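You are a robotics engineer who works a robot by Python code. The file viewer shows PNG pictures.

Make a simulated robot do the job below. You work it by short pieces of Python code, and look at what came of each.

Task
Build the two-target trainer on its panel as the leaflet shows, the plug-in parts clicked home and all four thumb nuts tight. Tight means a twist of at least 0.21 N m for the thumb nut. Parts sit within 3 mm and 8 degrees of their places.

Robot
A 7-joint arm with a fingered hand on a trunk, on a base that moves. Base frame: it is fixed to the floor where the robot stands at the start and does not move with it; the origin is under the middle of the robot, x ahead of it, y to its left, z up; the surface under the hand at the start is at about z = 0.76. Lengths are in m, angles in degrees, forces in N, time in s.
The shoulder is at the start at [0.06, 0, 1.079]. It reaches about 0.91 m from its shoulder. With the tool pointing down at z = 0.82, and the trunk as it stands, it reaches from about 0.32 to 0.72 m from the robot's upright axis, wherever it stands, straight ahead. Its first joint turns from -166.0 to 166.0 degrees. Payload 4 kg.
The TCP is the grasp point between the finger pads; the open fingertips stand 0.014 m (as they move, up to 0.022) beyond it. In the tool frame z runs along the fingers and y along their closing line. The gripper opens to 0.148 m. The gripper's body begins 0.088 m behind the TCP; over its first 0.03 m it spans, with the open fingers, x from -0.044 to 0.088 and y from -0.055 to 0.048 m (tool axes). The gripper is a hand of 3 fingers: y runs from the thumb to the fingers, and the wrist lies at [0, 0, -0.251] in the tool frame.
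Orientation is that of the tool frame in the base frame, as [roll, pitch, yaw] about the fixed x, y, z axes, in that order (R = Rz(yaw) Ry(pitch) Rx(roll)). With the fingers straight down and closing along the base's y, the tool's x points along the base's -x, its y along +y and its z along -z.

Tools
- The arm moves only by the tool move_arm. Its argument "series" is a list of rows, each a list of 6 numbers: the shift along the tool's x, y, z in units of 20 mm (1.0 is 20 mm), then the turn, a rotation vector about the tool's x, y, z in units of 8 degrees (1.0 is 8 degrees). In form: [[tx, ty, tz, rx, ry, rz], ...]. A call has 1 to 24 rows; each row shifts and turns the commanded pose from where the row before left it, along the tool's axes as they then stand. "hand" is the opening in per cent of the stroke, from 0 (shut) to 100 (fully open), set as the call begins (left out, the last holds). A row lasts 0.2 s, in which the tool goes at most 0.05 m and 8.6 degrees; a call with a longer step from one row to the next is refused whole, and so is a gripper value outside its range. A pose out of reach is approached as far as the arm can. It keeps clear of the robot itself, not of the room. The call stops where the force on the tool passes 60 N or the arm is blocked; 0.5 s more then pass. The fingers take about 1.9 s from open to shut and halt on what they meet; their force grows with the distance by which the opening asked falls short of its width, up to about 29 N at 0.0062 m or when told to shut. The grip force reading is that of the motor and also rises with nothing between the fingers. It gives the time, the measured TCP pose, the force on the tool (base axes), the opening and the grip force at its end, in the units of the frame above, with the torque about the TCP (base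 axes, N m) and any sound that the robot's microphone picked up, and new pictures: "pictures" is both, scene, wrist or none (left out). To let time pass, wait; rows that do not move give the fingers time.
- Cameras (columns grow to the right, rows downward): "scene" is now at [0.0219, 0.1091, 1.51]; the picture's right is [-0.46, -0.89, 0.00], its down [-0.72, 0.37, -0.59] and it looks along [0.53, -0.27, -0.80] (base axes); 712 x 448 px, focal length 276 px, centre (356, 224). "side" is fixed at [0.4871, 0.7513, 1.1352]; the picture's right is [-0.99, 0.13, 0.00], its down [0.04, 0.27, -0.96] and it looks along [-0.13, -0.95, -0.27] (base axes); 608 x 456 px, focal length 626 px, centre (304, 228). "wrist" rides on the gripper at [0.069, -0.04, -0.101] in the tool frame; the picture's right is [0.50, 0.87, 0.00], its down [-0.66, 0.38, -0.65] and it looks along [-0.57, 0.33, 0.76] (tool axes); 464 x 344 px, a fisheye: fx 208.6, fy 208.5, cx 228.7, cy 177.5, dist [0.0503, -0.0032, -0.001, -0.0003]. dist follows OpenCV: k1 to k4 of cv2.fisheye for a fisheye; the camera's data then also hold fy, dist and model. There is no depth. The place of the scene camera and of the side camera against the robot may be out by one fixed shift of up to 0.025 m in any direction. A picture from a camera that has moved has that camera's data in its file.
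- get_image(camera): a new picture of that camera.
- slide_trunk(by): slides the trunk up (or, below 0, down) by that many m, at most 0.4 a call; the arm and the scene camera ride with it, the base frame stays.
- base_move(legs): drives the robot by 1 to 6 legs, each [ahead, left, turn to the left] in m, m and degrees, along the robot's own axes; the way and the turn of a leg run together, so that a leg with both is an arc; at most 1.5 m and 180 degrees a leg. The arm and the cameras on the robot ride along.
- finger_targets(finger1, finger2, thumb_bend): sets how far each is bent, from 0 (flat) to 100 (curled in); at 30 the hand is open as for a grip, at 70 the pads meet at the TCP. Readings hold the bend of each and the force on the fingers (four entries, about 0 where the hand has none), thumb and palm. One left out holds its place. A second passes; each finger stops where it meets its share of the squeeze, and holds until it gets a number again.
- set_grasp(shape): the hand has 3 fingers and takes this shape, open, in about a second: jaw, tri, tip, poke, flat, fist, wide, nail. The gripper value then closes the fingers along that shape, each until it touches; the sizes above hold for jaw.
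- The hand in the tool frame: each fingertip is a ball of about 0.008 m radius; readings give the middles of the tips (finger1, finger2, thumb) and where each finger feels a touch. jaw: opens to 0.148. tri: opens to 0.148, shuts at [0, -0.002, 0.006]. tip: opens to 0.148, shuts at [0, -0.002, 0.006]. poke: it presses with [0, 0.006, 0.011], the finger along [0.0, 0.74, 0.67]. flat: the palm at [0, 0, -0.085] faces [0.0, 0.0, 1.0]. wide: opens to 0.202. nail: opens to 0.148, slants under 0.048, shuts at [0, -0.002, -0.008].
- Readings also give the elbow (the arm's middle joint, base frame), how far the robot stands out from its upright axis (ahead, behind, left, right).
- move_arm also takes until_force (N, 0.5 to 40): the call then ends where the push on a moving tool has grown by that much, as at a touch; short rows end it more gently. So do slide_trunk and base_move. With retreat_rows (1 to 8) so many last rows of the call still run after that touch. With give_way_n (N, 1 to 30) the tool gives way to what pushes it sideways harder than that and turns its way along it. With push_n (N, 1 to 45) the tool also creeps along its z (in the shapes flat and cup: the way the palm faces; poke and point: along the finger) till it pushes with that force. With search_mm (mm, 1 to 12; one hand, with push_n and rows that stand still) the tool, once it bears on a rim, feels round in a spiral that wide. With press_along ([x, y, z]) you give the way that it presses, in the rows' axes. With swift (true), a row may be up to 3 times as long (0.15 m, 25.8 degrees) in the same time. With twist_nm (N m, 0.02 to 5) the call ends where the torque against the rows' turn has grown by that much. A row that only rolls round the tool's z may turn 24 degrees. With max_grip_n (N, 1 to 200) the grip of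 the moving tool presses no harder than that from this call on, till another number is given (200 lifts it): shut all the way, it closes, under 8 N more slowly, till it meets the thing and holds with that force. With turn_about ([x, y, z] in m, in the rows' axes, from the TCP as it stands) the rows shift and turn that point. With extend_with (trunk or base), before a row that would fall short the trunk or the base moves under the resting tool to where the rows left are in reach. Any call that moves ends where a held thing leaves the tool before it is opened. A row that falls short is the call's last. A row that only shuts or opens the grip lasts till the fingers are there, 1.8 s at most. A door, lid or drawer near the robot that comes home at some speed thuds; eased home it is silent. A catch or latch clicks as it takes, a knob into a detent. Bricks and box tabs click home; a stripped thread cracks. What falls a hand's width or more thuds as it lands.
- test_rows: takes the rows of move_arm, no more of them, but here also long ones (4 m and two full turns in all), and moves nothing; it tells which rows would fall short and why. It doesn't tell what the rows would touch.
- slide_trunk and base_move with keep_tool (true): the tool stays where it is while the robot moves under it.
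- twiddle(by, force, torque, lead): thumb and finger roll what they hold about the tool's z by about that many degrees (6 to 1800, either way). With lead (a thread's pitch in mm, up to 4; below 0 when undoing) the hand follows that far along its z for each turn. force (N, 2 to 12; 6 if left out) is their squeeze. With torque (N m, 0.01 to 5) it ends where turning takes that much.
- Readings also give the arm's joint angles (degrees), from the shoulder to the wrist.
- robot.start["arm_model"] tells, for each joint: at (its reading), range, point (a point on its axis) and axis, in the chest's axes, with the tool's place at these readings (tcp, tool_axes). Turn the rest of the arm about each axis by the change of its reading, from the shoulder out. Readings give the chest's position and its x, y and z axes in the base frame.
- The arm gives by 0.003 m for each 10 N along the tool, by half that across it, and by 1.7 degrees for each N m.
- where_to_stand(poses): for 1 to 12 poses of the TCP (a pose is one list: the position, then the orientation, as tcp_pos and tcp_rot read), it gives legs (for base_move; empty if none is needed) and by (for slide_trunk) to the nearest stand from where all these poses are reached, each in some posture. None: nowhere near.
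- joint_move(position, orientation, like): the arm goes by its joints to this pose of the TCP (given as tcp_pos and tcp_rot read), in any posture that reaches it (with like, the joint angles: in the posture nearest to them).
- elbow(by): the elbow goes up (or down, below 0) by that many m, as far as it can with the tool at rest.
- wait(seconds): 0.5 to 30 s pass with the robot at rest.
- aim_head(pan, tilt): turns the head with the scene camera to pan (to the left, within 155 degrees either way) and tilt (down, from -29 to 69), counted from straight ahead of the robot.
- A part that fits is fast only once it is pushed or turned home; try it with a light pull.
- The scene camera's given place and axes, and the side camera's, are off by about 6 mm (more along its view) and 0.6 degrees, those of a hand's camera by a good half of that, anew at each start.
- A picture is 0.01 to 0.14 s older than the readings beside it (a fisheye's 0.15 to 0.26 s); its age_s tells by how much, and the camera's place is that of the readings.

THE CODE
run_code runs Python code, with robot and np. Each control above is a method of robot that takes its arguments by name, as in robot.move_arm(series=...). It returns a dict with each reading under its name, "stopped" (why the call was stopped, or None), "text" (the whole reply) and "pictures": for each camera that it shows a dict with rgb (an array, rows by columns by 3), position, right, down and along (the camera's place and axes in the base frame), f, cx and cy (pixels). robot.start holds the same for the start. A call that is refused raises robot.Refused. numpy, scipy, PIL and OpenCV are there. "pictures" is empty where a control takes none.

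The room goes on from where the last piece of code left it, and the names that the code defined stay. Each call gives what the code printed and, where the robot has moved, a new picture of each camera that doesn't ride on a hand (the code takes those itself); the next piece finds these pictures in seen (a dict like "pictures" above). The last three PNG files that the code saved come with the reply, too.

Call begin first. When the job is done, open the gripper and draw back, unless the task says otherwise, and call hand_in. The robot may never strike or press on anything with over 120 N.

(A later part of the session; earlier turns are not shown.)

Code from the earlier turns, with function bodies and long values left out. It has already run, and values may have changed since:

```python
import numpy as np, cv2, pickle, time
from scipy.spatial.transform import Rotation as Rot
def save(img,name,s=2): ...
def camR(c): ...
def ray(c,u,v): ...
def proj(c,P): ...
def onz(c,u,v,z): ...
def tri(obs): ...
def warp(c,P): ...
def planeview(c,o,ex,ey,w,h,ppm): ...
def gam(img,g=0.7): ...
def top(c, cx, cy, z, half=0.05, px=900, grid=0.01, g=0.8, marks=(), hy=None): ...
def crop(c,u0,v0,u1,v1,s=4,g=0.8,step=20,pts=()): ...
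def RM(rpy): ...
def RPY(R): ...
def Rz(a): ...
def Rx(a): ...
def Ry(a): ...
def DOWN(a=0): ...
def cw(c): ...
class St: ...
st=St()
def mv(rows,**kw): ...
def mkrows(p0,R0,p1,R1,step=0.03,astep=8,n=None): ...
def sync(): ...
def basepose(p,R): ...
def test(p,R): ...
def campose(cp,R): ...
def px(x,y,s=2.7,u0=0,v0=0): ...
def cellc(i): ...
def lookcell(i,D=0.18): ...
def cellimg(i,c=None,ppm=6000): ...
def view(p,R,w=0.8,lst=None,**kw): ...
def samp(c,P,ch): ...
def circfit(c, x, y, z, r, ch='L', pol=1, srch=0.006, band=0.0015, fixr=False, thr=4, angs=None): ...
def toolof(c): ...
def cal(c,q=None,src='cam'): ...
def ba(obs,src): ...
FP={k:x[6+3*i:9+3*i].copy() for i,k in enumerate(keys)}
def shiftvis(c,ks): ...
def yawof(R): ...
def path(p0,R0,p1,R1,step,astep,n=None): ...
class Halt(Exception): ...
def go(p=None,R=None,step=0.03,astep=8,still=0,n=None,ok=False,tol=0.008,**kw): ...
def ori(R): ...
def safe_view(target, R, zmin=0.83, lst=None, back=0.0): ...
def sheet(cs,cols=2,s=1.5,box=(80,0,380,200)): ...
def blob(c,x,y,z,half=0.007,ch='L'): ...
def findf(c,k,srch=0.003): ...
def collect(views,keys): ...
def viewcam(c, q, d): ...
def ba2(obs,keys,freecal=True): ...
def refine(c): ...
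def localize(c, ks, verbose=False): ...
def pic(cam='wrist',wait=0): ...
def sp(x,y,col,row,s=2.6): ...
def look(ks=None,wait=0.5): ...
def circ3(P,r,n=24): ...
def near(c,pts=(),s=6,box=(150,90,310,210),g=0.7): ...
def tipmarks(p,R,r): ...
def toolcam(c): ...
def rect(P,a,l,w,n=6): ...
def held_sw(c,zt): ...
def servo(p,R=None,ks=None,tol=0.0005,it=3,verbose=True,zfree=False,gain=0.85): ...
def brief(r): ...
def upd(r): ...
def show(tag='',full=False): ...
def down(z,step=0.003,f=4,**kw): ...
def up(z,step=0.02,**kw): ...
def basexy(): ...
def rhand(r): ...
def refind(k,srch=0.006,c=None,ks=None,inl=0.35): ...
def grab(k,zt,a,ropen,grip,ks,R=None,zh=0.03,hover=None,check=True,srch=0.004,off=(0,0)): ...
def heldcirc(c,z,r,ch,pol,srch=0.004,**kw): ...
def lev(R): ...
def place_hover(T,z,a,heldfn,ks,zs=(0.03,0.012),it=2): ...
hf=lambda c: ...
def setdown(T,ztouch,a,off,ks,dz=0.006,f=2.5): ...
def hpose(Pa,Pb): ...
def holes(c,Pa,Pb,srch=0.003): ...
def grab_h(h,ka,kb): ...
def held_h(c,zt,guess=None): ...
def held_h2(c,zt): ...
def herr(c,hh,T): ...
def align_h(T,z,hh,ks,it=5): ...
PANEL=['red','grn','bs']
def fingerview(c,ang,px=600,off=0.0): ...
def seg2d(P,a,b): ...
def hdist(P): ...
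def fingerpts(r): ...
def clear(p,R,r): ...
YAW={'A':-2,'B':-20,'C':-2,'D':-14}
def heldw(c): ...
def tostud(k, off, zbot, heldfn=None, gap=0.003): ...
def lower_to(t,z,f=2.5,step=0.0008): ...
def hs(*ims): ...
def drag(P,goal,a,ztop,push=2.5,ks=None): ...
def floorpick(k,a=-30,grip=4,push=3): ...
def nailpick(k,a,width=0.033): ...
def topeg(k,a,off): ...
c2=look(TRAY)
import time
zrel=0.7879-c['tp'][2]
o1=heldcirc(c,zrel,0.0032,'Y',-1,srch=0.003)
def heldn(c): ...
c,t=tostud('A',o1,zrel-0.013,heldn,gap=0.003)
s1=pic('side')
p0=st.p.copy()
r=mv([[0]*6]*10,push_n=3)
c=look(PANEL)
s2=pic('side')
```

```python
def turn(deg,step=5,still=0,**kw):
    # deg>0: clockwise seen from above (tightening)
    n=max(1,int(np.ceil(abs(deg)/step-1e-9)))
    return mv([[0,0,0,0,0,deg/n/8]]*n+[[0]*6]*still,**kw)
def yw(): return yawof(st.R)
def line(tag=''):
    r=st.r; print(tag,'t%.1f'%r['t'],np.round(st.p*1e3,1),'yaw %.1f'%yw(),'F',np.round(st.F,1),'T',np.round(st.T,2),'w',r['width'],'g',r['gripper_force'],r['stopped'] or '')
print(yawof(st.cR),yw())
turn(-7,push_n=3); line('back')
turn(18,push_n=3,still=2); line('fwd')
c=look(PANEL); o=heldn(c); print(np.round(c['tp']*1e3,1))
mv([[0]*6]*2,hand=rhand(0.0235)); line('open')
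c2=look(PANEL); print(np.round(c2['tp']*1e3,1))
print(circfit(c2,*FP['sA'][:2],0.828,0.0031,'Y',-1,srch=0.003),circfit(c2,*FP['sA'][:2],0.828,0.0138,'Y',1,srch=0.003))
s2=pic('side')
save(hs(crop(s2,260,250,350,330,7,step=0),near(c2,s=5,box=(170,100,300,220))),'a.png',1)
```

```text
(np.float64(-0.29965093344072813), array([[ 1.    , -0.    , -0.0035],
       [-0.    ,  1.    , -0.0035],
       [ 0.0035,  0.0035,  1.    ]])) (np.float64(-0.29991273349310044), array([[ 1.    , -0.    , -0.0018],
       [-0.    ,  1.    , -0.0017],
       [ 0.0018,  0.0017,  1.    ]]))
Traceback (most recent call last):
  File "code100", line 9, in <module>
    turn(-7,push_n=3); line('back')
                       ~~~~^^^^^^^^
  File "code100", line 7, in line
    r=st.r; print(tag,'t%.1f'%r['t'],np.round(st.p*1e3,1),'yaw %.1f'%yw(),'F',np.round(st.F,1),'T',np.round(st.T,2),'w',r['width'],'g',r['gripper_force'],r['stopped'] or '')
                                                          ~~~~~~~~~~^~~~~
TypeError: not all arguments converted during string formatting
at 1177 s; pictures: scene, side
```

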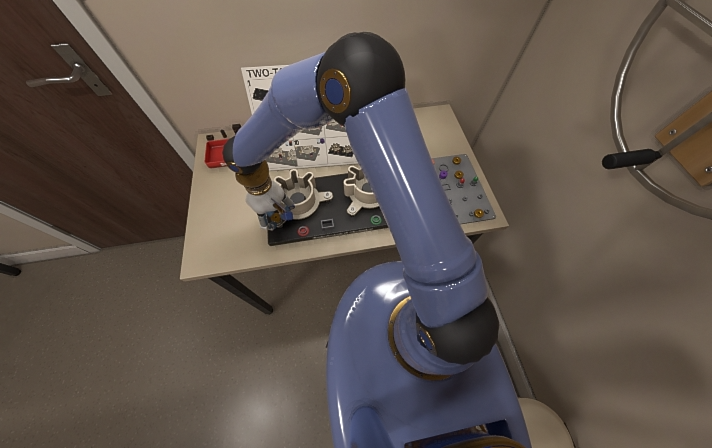

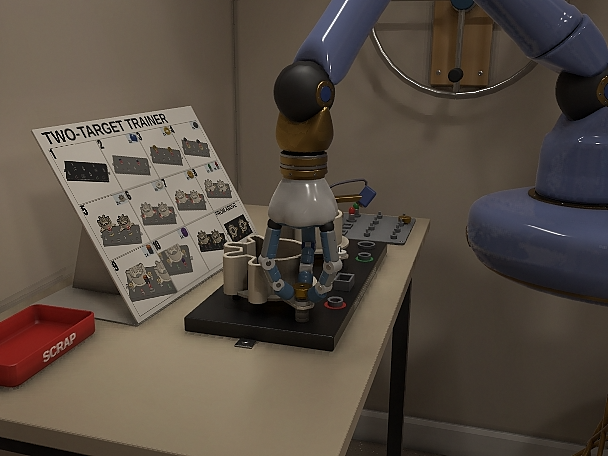

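```python
def yw(): return float(yawof(st.R)[0])
line('back')
turn(18,push_n=3,still=2); line('fwd')
c=look(PANEL); o=heldn(c); print(np.round(c['tp']*1e3,1))
mv([[0]*6]*2,hand=rhand(0.0235)); line('open')
c2=look(PANEL); print(np.round(c2['tp']*1e3,1))
print(circfit(c2,*FP['sA'][:2],0.828,0.0031,'Y',-1,srch=0.003),circfit(c2,*FP['sA'][:2],0.828,0.0138,'Y',1,srch=0.003))
s2=pic('side')
save(hs(crop(s2,260,250,350,330,7,step=0),near(c2,s=5,box=(170,100,300,220))),'a.png',1)
```

```text
back t1177.2 [366.  149.4 830.1] yaw 6.9 F [ 0.1 -1.   2. ] T [-0.02  0.04 -0.01] w 0.0248 g 9.7 
fwd t1178.6 [366.2 149.  830.3] yaw -10.9 F [-0.1  0.3  1.7] T [-0.03  0.01  0.03] w 0.0245 g 10.4 
held (array([ 0.8,  0.7, -2.6]), np.float64(3.1), np.float64(0.94))
[366.6 149.4 830.8]
open t1180.5 [366.1 149.2 829.8] yaw -10.9 F [-0.6  0.5  0.7] T [ 0.02 -0.01  0.01] w 0.0302 g 0.1 
[366.6 149.6 830.3]
{'P': array([0.3679, 0.1503, 0.828 ]), 'r': np.float64(0.0031595982890532865), 'inl': np.float64(0.875), 'uv': array([230.4614, 172.9031])} {'P': array([0.368 , 0.1501, 0.828 ]), 'r': np.float64(0.014041072777438457), 'inl': np.float64(0.9027777777777778), 'uv': array([230.1444, 172.9407])}
at 1181 s; pictures: scene, side, a.png
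```

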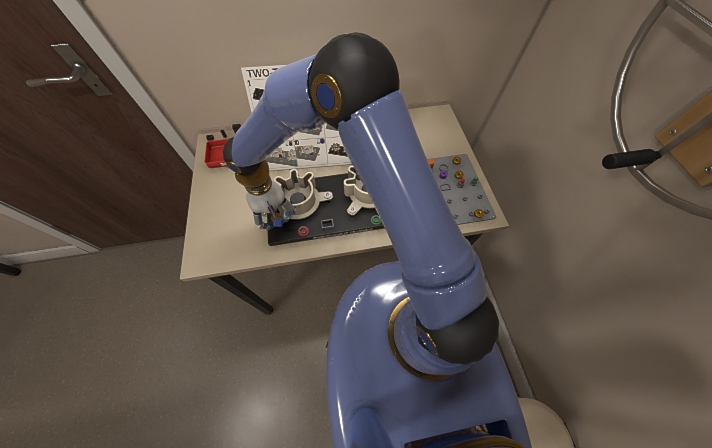

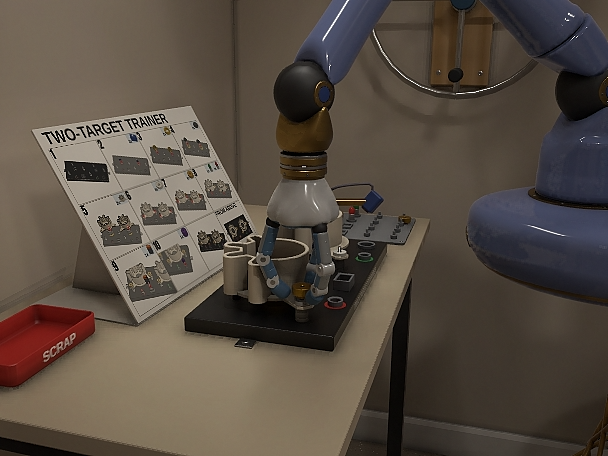

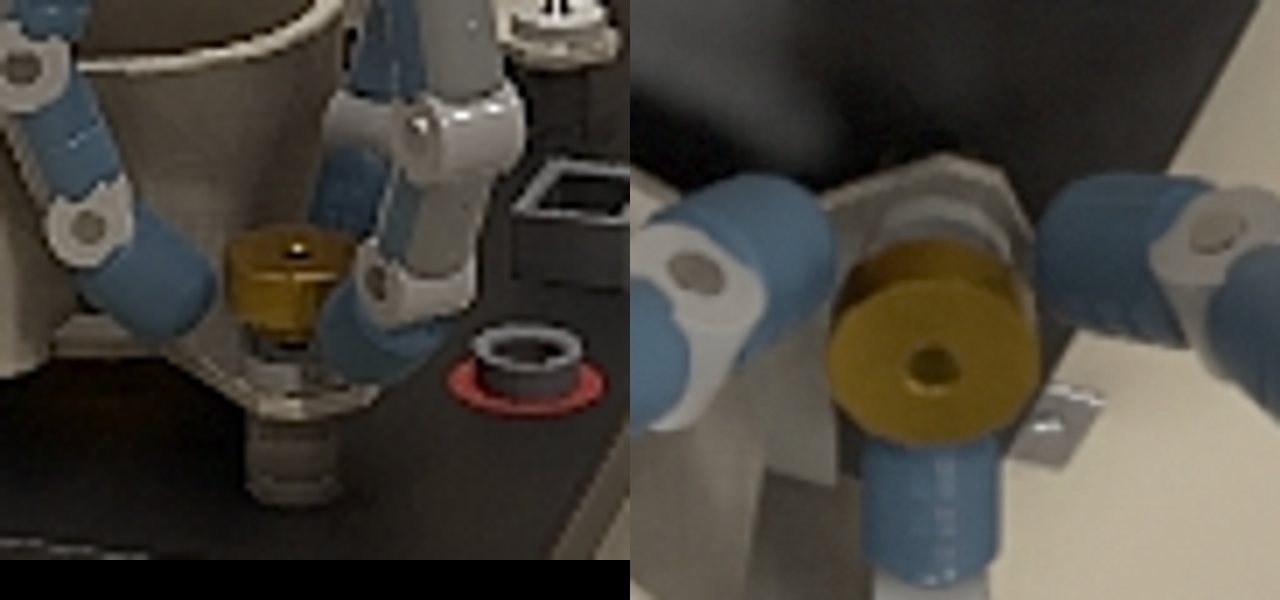

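```python
def nutz(c,k,z0=0.827):
    # height of the nut's top for which its rim lies on the stud's axis; also the sideways miss
    S=FP['s'+k][:2]; z=z0; f=None
    for i in range(2):
        f=circfit(c,*S,z,0.014,'Y',1,srch=0.003)
        if f is None: return None
        cam=c['position']; d=f['P']-cam; h=d[:2]; s=((S-cam[:2])@h)/(h@h); Q=cam+s*d; z=Q[2]
    n=np.array([-h[1],h[0]])/np.linalg.norm(h)
    return z,float((Q[:2]-S)@n),f['inl'],f['r']
def stroke(P,a0,a1,grip=8,tw=0.15,dz=0.0006,ropen=0.0225,step=6):
    go(P,DOWN(a0),astep=8,step=0.004)
    mv([[0]*6]*1,hand=0,max_grip_n=grip); g=st.r['gripper_force']; T0=st.T.copy(); y0=yw()
    r=go(np.array(P)-[0,0,dz],DOWN(a1),astep=step,twist_nm=tw,ok=True)
    out=dict(g=g,g1=r['gripper_force'],T0=T0[2],T=st.T[2],F=st.F.copy(),y0=y0,y1=yw(),stop=r['stopped'],w=r['width'])
    if r['stopped']: sync()
    mv([[0]*6]*1,hand=rhand(ropen)); out['wo']=st.r['width']
    return out
def fmt(o): return 'g %.1f/%.1f w %.4f/%.4f yaw %.1f>%.1f T %.2f>%.2f F %s %s'%(o['g'],o['g1'],o['w'],o['wo'],o['y0'],o['y1'],o['T0'],o['T'],np.round(o['F'],1),o['stop'] or '')
print(nutz(c2,'A'))
st.cp=c2['tp'].copy()
PA=np.array([0.3665,0.1496,0.8318])
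w0=time.time(); t0=st.r['t']
for i in range(10):
    print(fmt(stroke(PA,7,-11)))
print(time.time()-w0,st.r['t']-t0)
c2=look(PANEL); print(np.round(c2['tp']*1e3,1),nutz(c2,'A'))
s2=pic('side')
save(hs(crop(s2,260,250,350,330,7,step=0),near(c2,s=5,box=(170,100,300,220))),'a.png',1)
```

```text
(np.float64(0.829802603728201), -0.00021592573298563175, np.float64(0.9305555555555556), np.float64(0.013798688434305859))
OFF [-0.0002  0.0009 -0.0003] 10.805475696758275
t: 1181.7
tcp_pos: [0.3959, -0.008, 0.8315]
tcp_rot: [-179.8, -0.3, 152.7]
force: [-0.3, -0.4, 0.2]
torque: [0.0, -0.03, -0.01]
width: 0.0304
gripper_force: 0.0
shape: tip
bend: [62.0, 62.0, 61.0]
finger forces: [0.0, 0.0, 0.0, 0.0, 0.1, 0.1]
fingertips: [[0.0196, 0.0124, 0.0066], [-0.02, 0.0114, 0.0052], [0.0001, -0.0228, 0.006]]
joint angles: [-20.0, 43.7, 25.8, 100.1, -26.2, 42.7, -26.7]
elbow: [0.1933, -0.1393, 1.2989]
joints allow a turn about the tool's z of: [260.0, -170.0]
trunk travel left (down, up): [-0.514, 0.076]
robot x, y, heading: [-0.1204, -0.1153, -23.0]
stands out: [0.493, 0.341, 0.36, 0.302]
chest position: [-0.1193, -0.1171, 1.0786]
chest axes: [[0.9195, -0.3931, -0.0001], [0.3931, 0.9195, -0.0002], [0.0002, 0.0001, 1.0]]
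head pan, tilt: [-10.0, 61.9]
Traceback (most recent call last):
  File "code102", line 24, in <module>
    print(fmt(stroke(PA,7,-11)))
              ~~~~~~^^^^^^^^^^
  File "code102", line 11, in stroke
    go(P,DOWN(a0),astep=8,step=0.004)
    ~~^^^^^^^^^^^^^^^^^^^^^^^^^^^^^^^
Halt: off target
at 1182 s; pictures: scene, side
```

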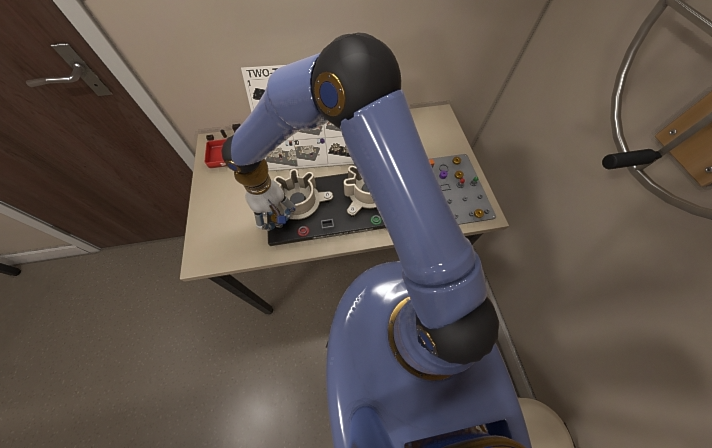

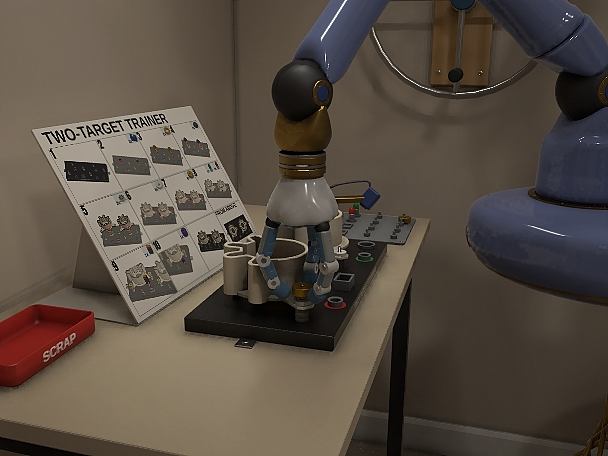

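```python
sync(); c2=look(PANEL); st.cp=c2['tp'].copy()
w0=time.time(); t0=st.r['t']
for i in range(10):
    print(fmt(stroke(PA,7,-11)))
print(time.time()-w0,st.r['t']-t0)
c2=look(PANEL); print(np.round(c2['tp']*1e3,1),nutz(c2,'A'))
s2=pic('side')
save(hs(crop(s2,260,250,350,330,7,step=0),near(c2,s=5,box=(170,100,300,220))),'a.png',1)
```

```text
g 8.0/7.9 w 0.0242/0.0278 yaw 6.9>-10.8 T 0.01>0.03 F [3.  0.1 1. ] 
g 8.2/8.1 w 0.0239/0.0280 yaw 7.1>-11.0 T 0.03>0.03 F [0.8 1.3 3.2] 
g 6.2/7.7 w 0.0258/0.0278 yaw 6.9>-11.0 T -0.03>0.03 F [-0.3  0.5 -0.2] 
g 5.9/7.1 w 0.0268/0.0283 yaw 7.0>-11.0 T 0.02>0.04 F [-0.4  0.5  0.2] 
g 8.1/8.1 w 0.0284/0.0307 yaw 7.1>-11.0 T -0.01>0.05 F [2.6 0.9 0.2] 
g 8.6/8.0 w 0.0274/0.0289 yaw 7.1>-11.1 T -0.01>-0.01 F [-0.6  0.5  0.4] 
g 6.5/8.0 w 0.0279/0.0305 yaw 6.8>-11.0 T -0.03>0.07 F [-0.6  2.3  0. ] 
g 7.8/7.7 w 0.0275/0.0294 yaw 6.9>-10.9 T 0.00>0.03 F [1.  1.5 1.2] 
g 6.4/8.1 w 0.0285/0.0303 yaw 7.0>-10.9 T -0.01>0.02 F [1.4 2.7 1.3] 
g 8.3/7.7 w 0.0278/0.0300 yaw 7.2>-11.0 T -0.02>0.06 F [ 2.5 -0.4  0.5] 
35.667524099349976 35.399999999999864
[365.9 149.5 830.7] (np.float64(0.8296129710454676), -0.00024170401525683787, np.float64(0.875), np.float64(0.01379286765982574))
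at 1218 s; pictures: scene, side, a.png
```

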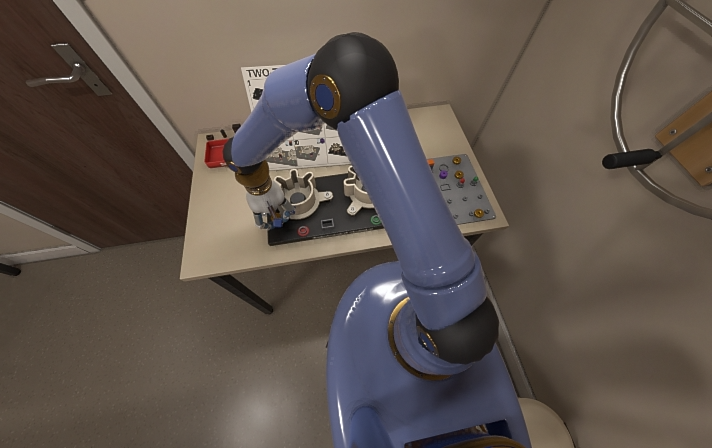

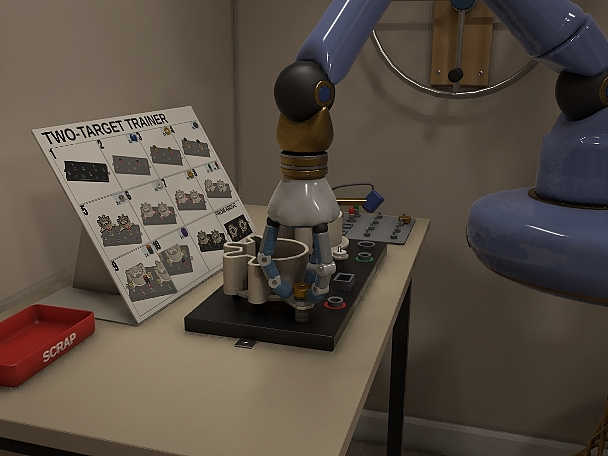

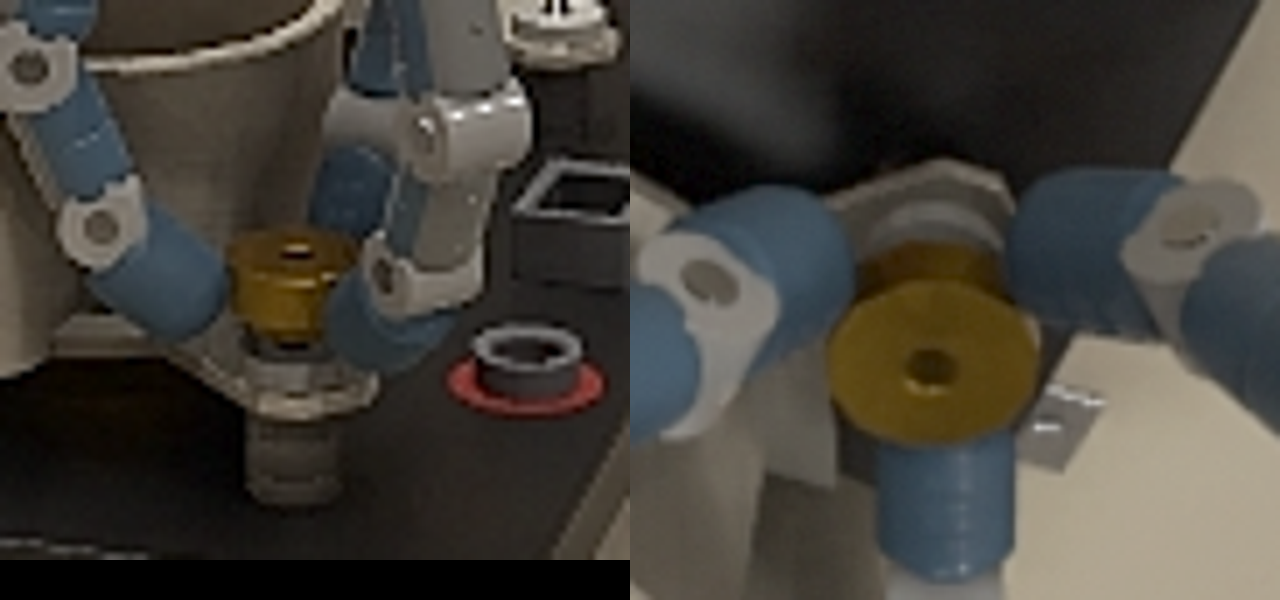

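```python
show(full=True)
ca=look(PANEL)
mv([[0]*6]*4,hand=rhand(0.025)); show('open',True)
cb=look(PANEL)
go(PA,DOWN(0),step=0.004)
mv([[0]*6]*4,hand=0,max_grip_n=8); show('grip',True)
cc=look(PANEL)
save(hs(*[near(x,s=4,box=(160,100,300,230)) for x in (ca,cb,cc)]),'a.png',1)
```

```text
t 1218.1 p [365.7 149.2 831.2] yaw -10.9 z [ 0.     0.002 -1.   ] F [ 0.5 -0.2  1.3] mF [1.52, -0.16, 1.13] T [ 0.   -0.01  0.  ] w 0.029 g 0.0 []
   tips [[0.0193, 0.0078, 0.0048], [-0.017, 0.0117, 0.0063], [0.0003, -0.0203, 0.0053]] touch [[0.0129, 0.0041, 0.0045], [-0.0112, 0.0092, 0.0059], [-0.0004, -0.0133, 0.0051]] ff [0.5, 1.5, 0.0, 0.0, 0.6, 0.1] q [-21.7, 42.8, 23.3, 100.8, -24.0, 41.3, -21.0]
open t 1219.8 p [365.9 149.4 831.4] yaw -10.9 z [ 0.     0.002 -1.   ] F [ 0.2 -0.  -0.1] mF [0.98, 0.16, -0.13] T [-0.    0.01  0.02] w 0.0324 g 0.0 []
   tips [[0.0204, 0.01, 0.0045], [-0.0179, 0.0115, 0.0043], [0.0002, -0.0217, 0.005]] touch [None, [-0.0107, 0.0087, 0.005], None] ff [0.0, 0.5, 0.0, 0.0, 0.0, 0.0] q [-21.7, 42.9, 23.4, 100.7, -24.0, 41.4, -21.1]
grip t 1222.5 p [365.8 149.1 831.8] yaw -0.1 z [ 0.  0. -1.] F [ 0.2 -0.7  0.4] mF [0.27, 0.06, 0.28] T [-0.01 -0.04  0.  ] w 0.0251 g 6.3 []
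   tips [[0.0163, 0.0091, 0.0048], [-0.018, 0.0111, 0.0064], [0.0002, -0.0197, 0.0057]] touch [[0.0118, 0.0062, 0.0055], [-0.0128, 0.0071, 0.0057], [-0.0013, -0.0149, 0.0068]] ff [4.0, 5.0, 0.0, 0.0, 4.9, 0.0] q [-19.9, 43.4, 25.9, 100.6, -26.5, 42.1, -30.0]
at 1223 s; pictures: scene, side, a.png
```

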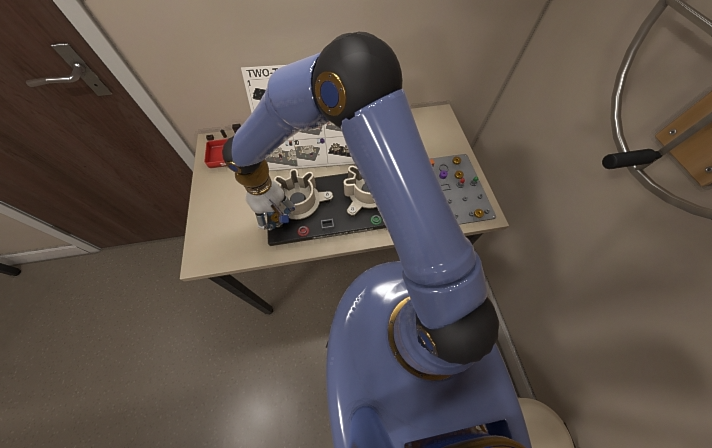

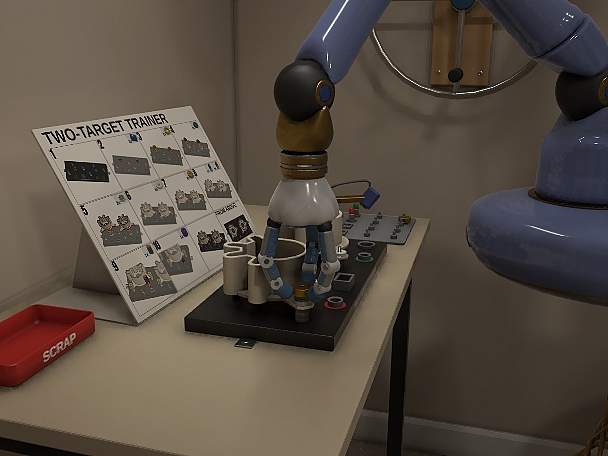

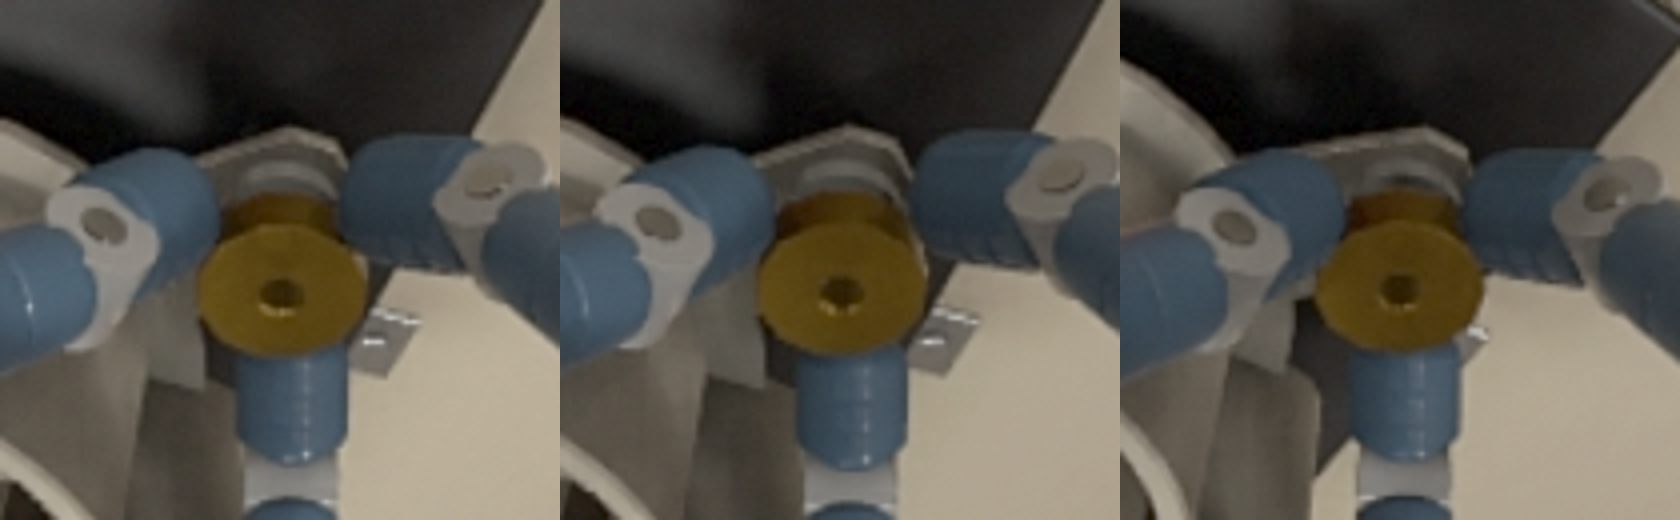

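```python
r=go(PA+[0,0,0.003],step=0.0005,until_force=4,ok=True,still=3); show('pull',True)
c=look(PANEL); print(np.round(c['tp']*1e3,1),nutz(c,'A'))
if r['stopped']: sync(); st.cp=c['tp'].copy()
r=go(PA,step=0.0005,until_force=6,ok=True,still=3); show('back',True)
c=look(PANEL); print(np.round(c['tp']*1e3,1),nutz(c,'A'))
```

```text
pull t 1224.9 p [366.2 149.1 832. ] yaw -0.1 z [ 0.  0. -1.] F [-0.9  0.1 -0.2] mF None T [ 0.01  0.01 -0.02] w 0.0245 g 7.8 ["stopped in row 7: the force on the tool changed by as much as was asked; the commanded pose now lies on the row's line, as far along as the tool got"]
   tips [[0.0173, 0.0095, 0.0052], [-0.0167, 0.0114, 0.0061], [0.0, -0.019, 0.0068]] touch [[0.0119, 0.0062, 0.005], [-0.0128, 0.0078, 0.006], [-0.0012, -0.0149, 0.0059]] ff [6.1, 6.9, 0.1, 0.1, 7.6, 0.0] q [-19.9, 43.4, 25.9, 100.5, -26.5, 42.2, -30.0]
[366.2 149.8 832.2] (np.float64(0.8301963760700743), -0.00024384525850639006, np.float64(0.6388888888888888), np.float64(0.01363832250549391))
back t 1226.5 p [367.  148.9 832.3] yaw -0.1 z [ 0.  0. -1.] F [-0.2  0.5 -0.1] mF [0.29, 1.67, 0.1] T [ 0.02 -0.08 -0.03] w 0.0245 g 8.0 []
   tips [[0.0173, 0.0085, 0.0054], [-0.0167, 0.0114, 0.0061], [-0.0006, -0.0189, 0.0049]] touch [[0.0124, 0.0057, 0.006], [-0.0113, 0.0077, 0.0057], [-0.0005, -0.0145, 0.0044]] ff [6.0, 7.9, 0.0, 0.0, 6.3, 0.1] q [-19.8, 43.3, 25.9, 100.7, -26.5, 42.1, -30.1]
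[366.3 149.3 832.1] (np.float64(0.8299467250501177), -0.00019791131908375253, np.float64(0.7361111111111112), np.float64(0.013656084194078665))
at 1227 s; pictures: scene, side
```

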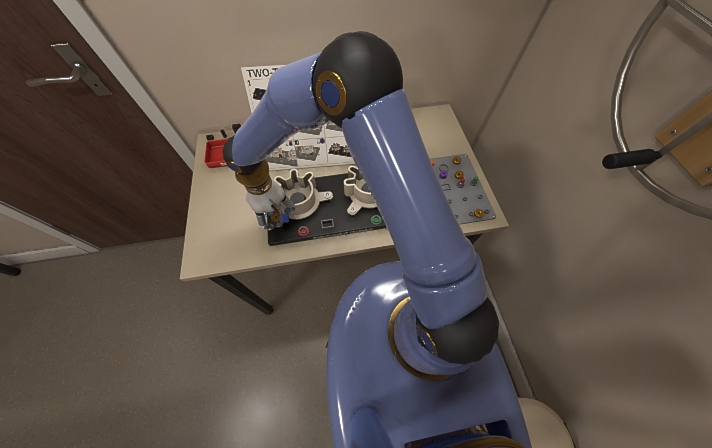

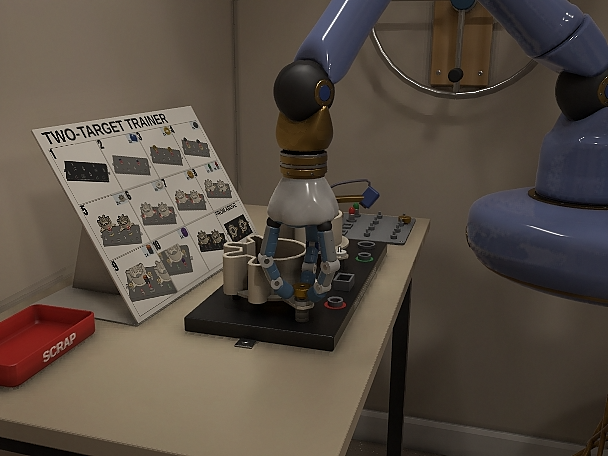

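```python
mv([[0]*6]*4,hand=rhand(0.026)); show('open',True)
c=look(PANEL); st.cp=c['tp'].copy()
go([st.cp[0],st.cp[1],0.86],step=0.005,until_force=4); up(0.90)
def leanR(a,ang,tau):
    u=np.array([np.cos(np.radians(ang)),np.sin(np.radians(ang)),0])
    return Rot.from_rotvec(np.cross([0,0,1.],u)*np.radians(tau)).as_matrix()@DOWN(a)
TH_BALL=np.array([0,-0.008,0.007])
def dialpos(k,R,phi,ztop,rad=0.0085):
    S=FP['s'+k]
    return np.array([S[0]+rad*np.cos(np.radians(phi)),S[1]+rad*np.sin(np.radians(phi)),ztop+0.008])-R@TH_BALL
for k,angs in (('A',(120,135,150)),('B',(160,170,180,190,200,210)),('C',(120,135,150)),('D',(-105,-90,-75))):
    for ang in angs:
        for tau in (12,):
            a=ang+90; a=a-360 if a>85 else a
            R=leanR(a,ang,tau)
            print(k,ang,a,tau,round(1e3*min(clear(dialpos(k,R,ph,0.8225),R,0.008) for ph in range(0,360,15)),1))
```

```text
open t 1228.8 p [367.  148.6 832.5] yaw 0.1 z [-0.002 -0.    -1.   ] F [-0.7  0.2 -0.2] mF [0.3, 0.39, -0.47] T [ 0.01  0.01 -0.03] w 0.0365 g 0.2 []
   tips [[0.0218, 0.0138, 0.0058], [-0.0224, 0.0123, 0.0061], [0.0003, -0.0261, 0.006]] touch None ff [0.0, 0.1, 0.1, 0.1, 0.0, 0.1] q [-19.7, 43.3, 25.9, 100.7, -26.5, 42.2, -30.1]
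A 120 -150 12 1.7
A 135 -135 12 4.4
A 150 -120 12 1.4
B 160 -110 12 2.1
B 170 -100 12 2.9
B 180 -90 12 -1.3
B 190 -80 12 -4.3
B 200 -70 12 -5.9
B 210 -60 12 -7.3
C 120 -150 12 1.6
C 135 -135 12 4.4
C 150 -120 12 1.4
D -105 -15 12 1.6
D -90 0 12 5.0
D -75 15 12 1.4
at 1232 s; pictures: scene, side
```

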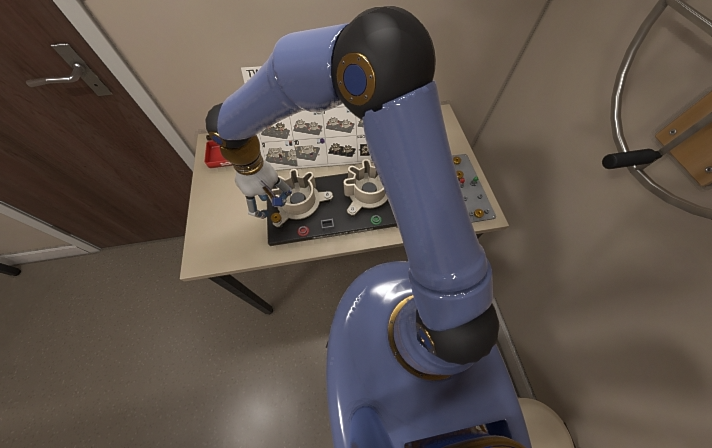

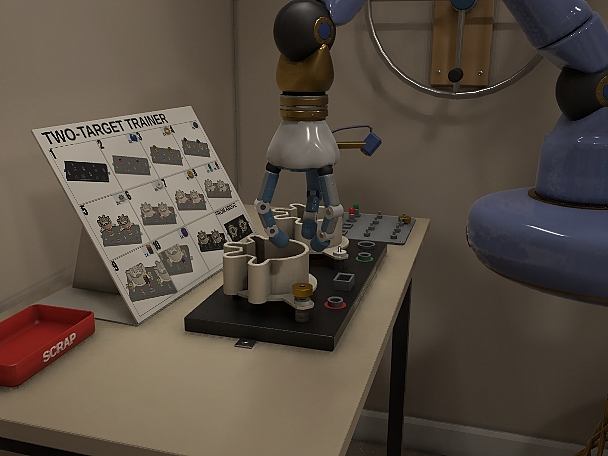

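```python
for tau in (12,16,20):
    for k,ang in (('A',135),('B',166),('D',-90)):
        a=ang+90; a=a-360 if a>85 else a
        R=leanR(a,ang,tau)
        print(k,ang,a,tau,round(1e3*min(clear(dialpos(k,R,ph,0.8225),R,0.008) for ph in range(0,360,15)),1))
mv([[0]*6]*4,hand=0,max_grip_n=10)
RA=leanR(-135,135,16)
p=dialpos('A',RA,135,0.829)
go([p[0],p[1],0.91],DOWN(-70)); go(None,DOWN(-135))
print(test(p,RA))
go([p[0],p[1],0.90],RA,astep=4)
go([p[0],p[1],p[2]+0.012],step=0.008,until_force=4)
c=look(PANEL); print(np.round((c['tp']-p)*1e3,1),c['used']); show(full=True)
print(nutz(c,'A'))
s2=pic('side')
save(hs(crop(s2,250,230,360,330,6,step=0),near(c,s=4,box=(150,80,310,230))),'a.png',1)
```

```text
A 135 -135 12 4.4
B 166 -104 12 3.8
D -90 0 12 5.0
A 135 -135 16 6.2
B 166 -104 16 4.0
D -90 0 16 6.9
A 135 -135 20 8.0
B 166 -104 20 3.4
D -90 0 20 8.6
every row is in reach
fingertips at the last pose, as now bent (base frame): [[0.403, -0.008, 0.84], [0.393, -0.013, 0.839], [0.394, -0.002, 0.838]]
[-0.   0.2 10.7] []
 t 1242.5 p [365.3 151.9 856.6] yaw -135.2 z [ 0.194 -0.193 -0.962] F [ 0.9 -0.3 -0.6] mF [0.29, -0.03, -0.15] T [-0.01 -0.04 -0.01] w 0.0 g 10.5 []
   tips [[0.006, 0.0022, 0.0071], [-0.0049, 0.0031, 0.0066], [-0.0002, -0.007, 0.0056]] touch None ff [0.0, 0.1, 0.0, 0.0, 0.1, 0.0] q [-56.3, 39.1, -11.4, 100.6, -12.9, 42.5, 102.5]
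(np.float64(0.8206072184160363), 0.00039310762905790875, np.float64(0.5555555555555556), np.float64(0.013179538824977674))
at 1242 s; pictures: scene, side, a.png
```

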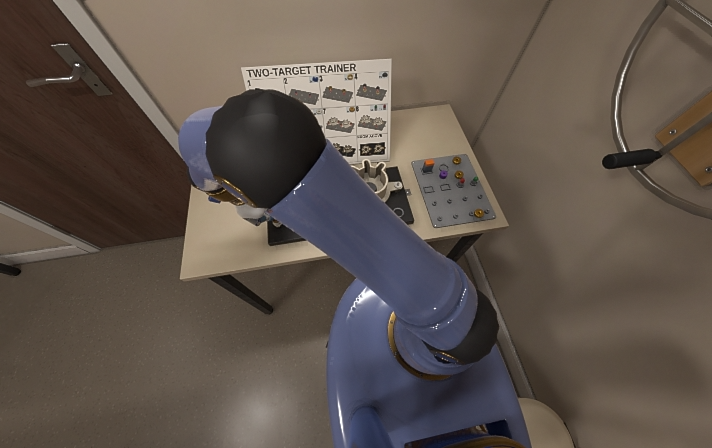

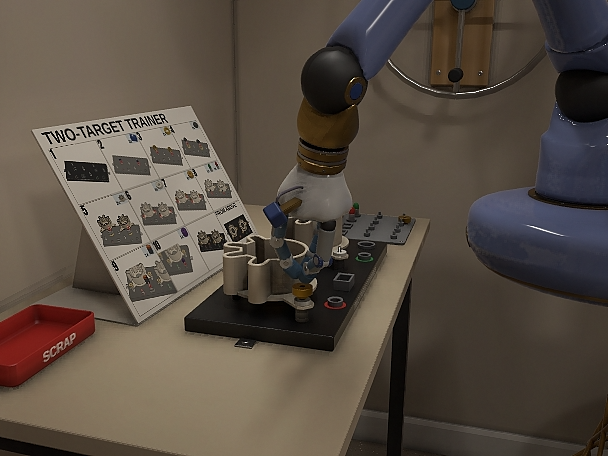

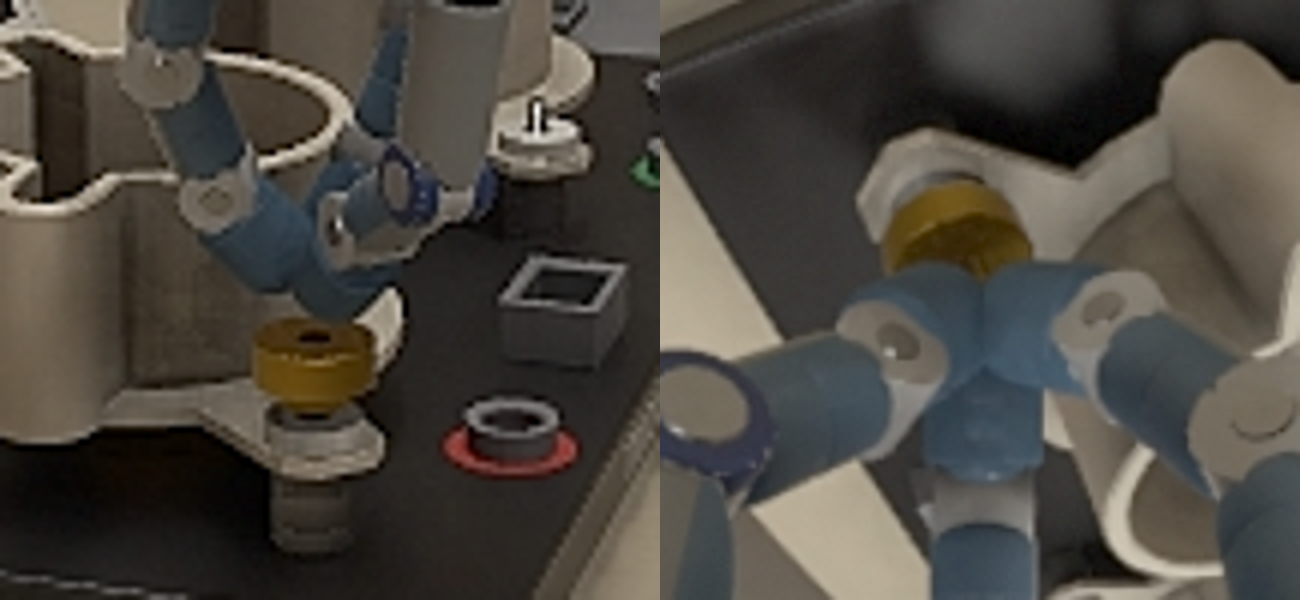

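```python
mv([[0]*6]*4,hand=rhand(0.0095)); show(full=True)
TH_BALL=np.array([0,-0.0092,0.007])
p=dialpos('A',RA,135,0.829)
go(p+[0,0,0.006],step=0.003,until_force=3)
r=go(p-[0,0,0.005],step=0.001,until_force=2.5,ok=True); show('touch',True); print(np.round((st.p-p)*1e3,1))
c=look(PANEL)
s2=pic('side')
save(hs(crop(s2,250,230,360,330,6,step=0),near(c,s=4,box=(150,80,310,230))),'a.png',1)
```

```text
t 1243.8 p [365.3 151.9 856.6] yaw -135.2 z [ 0.194 -0.193 -0.962] F [-0.7  0.6 -0.1] mF [0.23, 0.04, 0.19] T [ 0.02 -0.01  0.03] w 0.0026 g 0.0 []
   tips [[0.0079, 0.004, 0.0056], [-0.0085, 0.0049, 0.0056], [-0.0002, -0.0099, 0.0056]] touch None ff [0.0, 0.0, 0.1, 0.0, 0.0, 0.1] q [-56.3, 39.1, -11.4, 100.6, -12.9, 42.5, 102.5]
touch t 1246.5 p [365.9 151.5 847.8] yaw -135.2 z [ 0.194 -0.193 -0.962] F [-0.2 -0.2  1. ] mF None T [-0.01  0.02  0.  ] w 0.0027 g 0.1 ["stopped in row 6: the force on the tool changed by as much as was asked; the commanded pose now lies on the row's line, as far along as the tool got"]
   tips [[0.0079, 0.004, 0.0056], [-0.0085, 0.0049, 0.0056], [-0.0001, -0.0093, 0.0058]] touch [None, None, [0.0008, -0.0096, 0.0149]] ff [0.1, 0.1, 0.0, 0.0, 0.9, 0.0] q [-56.2, 40.2, -11.5, 100.7, -12.9, 41.3, 102.6]
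[0.6 0.5 1.5]
at 1247 s; pictures: scene, side, a.png
```

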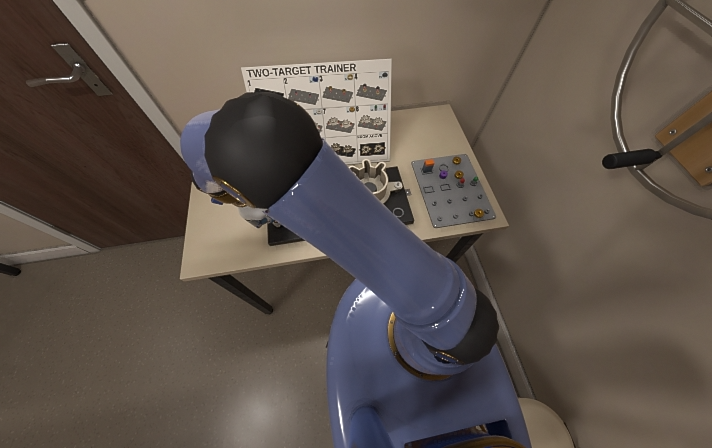

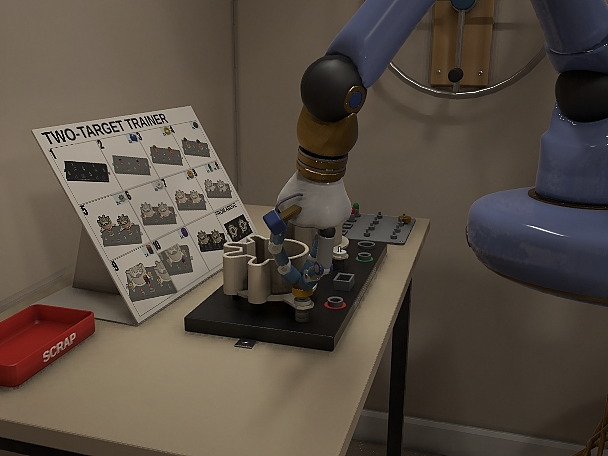

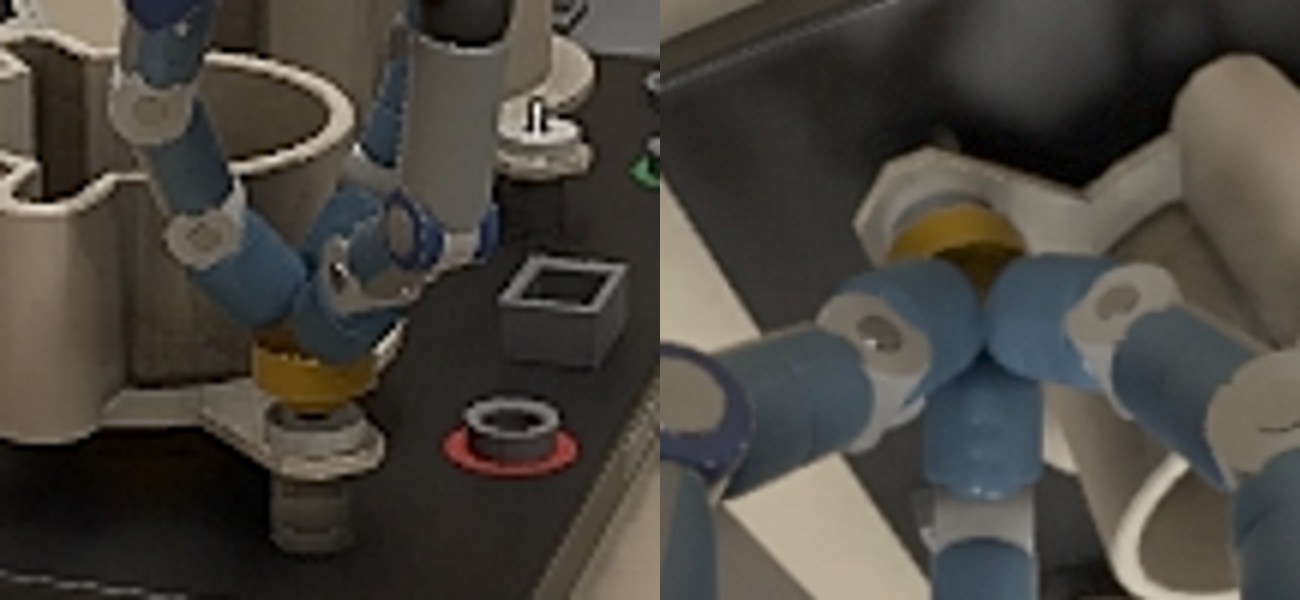

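```python
def dial(R,phi0,deg=360,rad=0.0085,n=24,push=4,shift=(0,0)):
    ph=np.radians(phi0-np.linspace(0,deg,n+1))
    P=np.c_[rad*np.cos(ph),rad*np.sin(ph),0*ph]+np.outer(np.linspace(0,1,n+1),[shift[0],shift[1],0])
    rows=[list(R.T@d/0.02)+[0,0,0] for d in np.diff(P,axis=0)]
    return mv(rows,push_n=push,press_along=list(R.T@np.array([0,0,-1.])))
def contact():
    t=st.r.get('touch')
    return None if not t or t[2] is None else st.p+st.R@np.array(t[2])
def dline(k):
    q=contact(); t=st.r.get('touch') or [None]*3
    print('t%.1f'%st.r['t'],np.round(st.p*1e3,1),'F',np.round(st.F,1),'contact',None if q is None else np.round((q-[*FP['s'+k][:2],0])*1e3,1),'others',t[0] is not None,t[1] is not None,st.r['stopped'] or '')
mv([[0]*6]*5,push_n=4,press_along=list(RA.T@np.array([0,0,-1.]))); dline('A')
for i in range(2):
    dial(RA,135); dline('A')
sync()
c=look(PANEL)
s2=pic('side')
save(hs(crop(s2,250,230,360,330,6,step=0),near(c,s=4,box=(150,80,310,230))),'a.png',1)
```

```text
t1248.1 [366.6 150.  847. ] F [ 0.7 -0.3  3.2] contact [ -4.3   3.8 831.8] others False False 
t1253.3 [365.2 149.6 847.6] F [-1.3 -2.8  6.8] contact [ -5.    4.3 830.7] others False False 
t1258.4 [364.8 149.7 847.8] F [-1.1 -3.7  5.5] contact [ -6.2   3.9 830.2] others False False
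at 1259 s; pictures: scene, side, a.png
```

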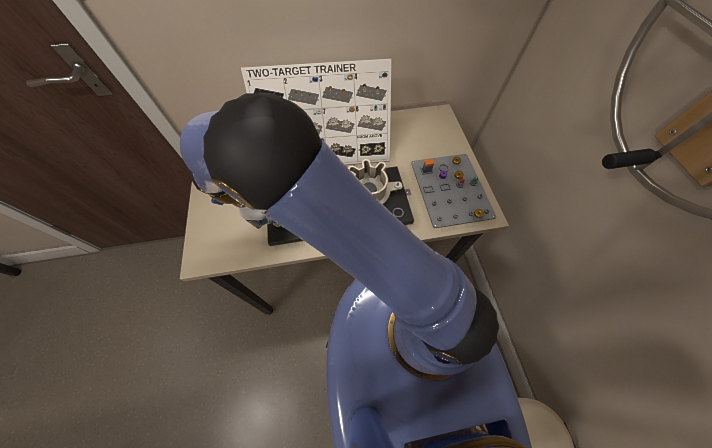

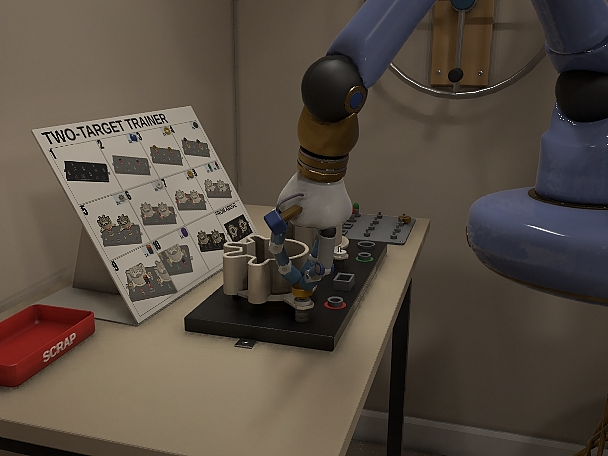

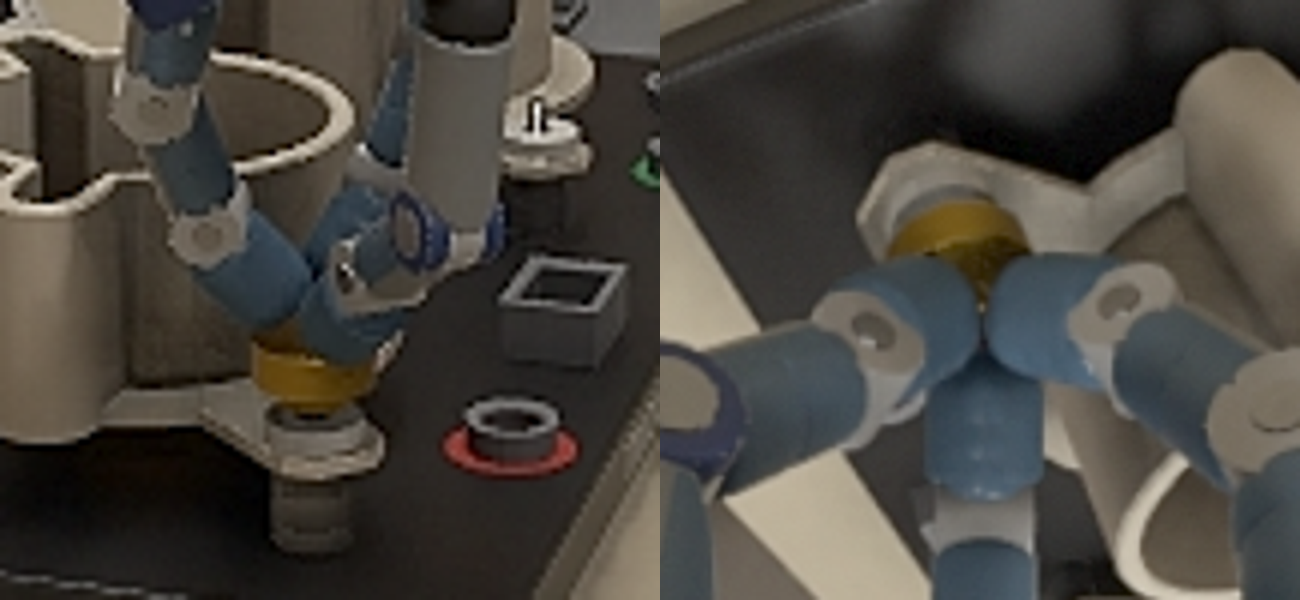

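```python
def sideedge(s,u0=298,u1=307,v0=288,v1=302):
    a=s['rgb'].astype(float)[v0:v1,u0:u1]; y=(a[...,0]-a[...,2]).mean(1)
    return np.round(y).astype(int), (y-y[-1]).clip(0).sum()/y.max()
print(sideedge(s2))
go(st.cp+np.array([np.cos(np.radians(135)),np.sin(np.radians(135)),0])*0.002,step=0.001)
for i in range(4):
    dial(RA,135,rad=0.0105,push=6); dline('A')
    s3=pic('side'); print(sideedge(s3))
sync()
c=look(PANEL)
save(hs(crop(s2,280,270,330,320,12,step=0),crop(s3,280,270,330,320,12,step=0)),'a.png',1)
```

```text
(array([13, 28, 47, 58, 62, 64, 66, 65, 60, 46, 33, 10,  9, 10]), np.float64(6.593908629441625))
t1264.9 [364.4 150.8 846.7] F [-2.9 -4.   9.3] contact [ -5.7   5.6 829.7] others False False 
(array([10, 18, 44, 57, 62, 65, 66, 66, 60, 48, 33, 15, 10, 10]), np.float64(6.375420875420875))
t1270.1 [365.  149.7 846.1] F [ 0.4 -4.3  7.5] contact [ -5.4   4.  828.4] others False False 
(array([ 7, 12, 34, 48, 57, 61, 63, 64, 60, 50, 36, 19, 11, 10]), np.float64(6.153043478260869))
t1275.3 [364.7 149.2 846.1] F [-0.5 -3.3  8.2] contact [ -4.2   3.9 828.7] others False False 
(array([ 7, 10, 34, 49, 58, 62, 65, 66, 63, 53, 36, 21, 11, 10]), np.float64(6.267796610169491))
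t1280.4 [364.9 150.1 847.2] F [ 0.2 -4.2  7.9] contact [ -5.4   5.  830.7] others False False 
(array([ 7, 12, 30, 46, 57, 62, 65, 66, 65, 56, 39, 24, 12,  9]), np.float64(6.3528428093645495))
at 1281 s; pictures: scene, side, a.png
```

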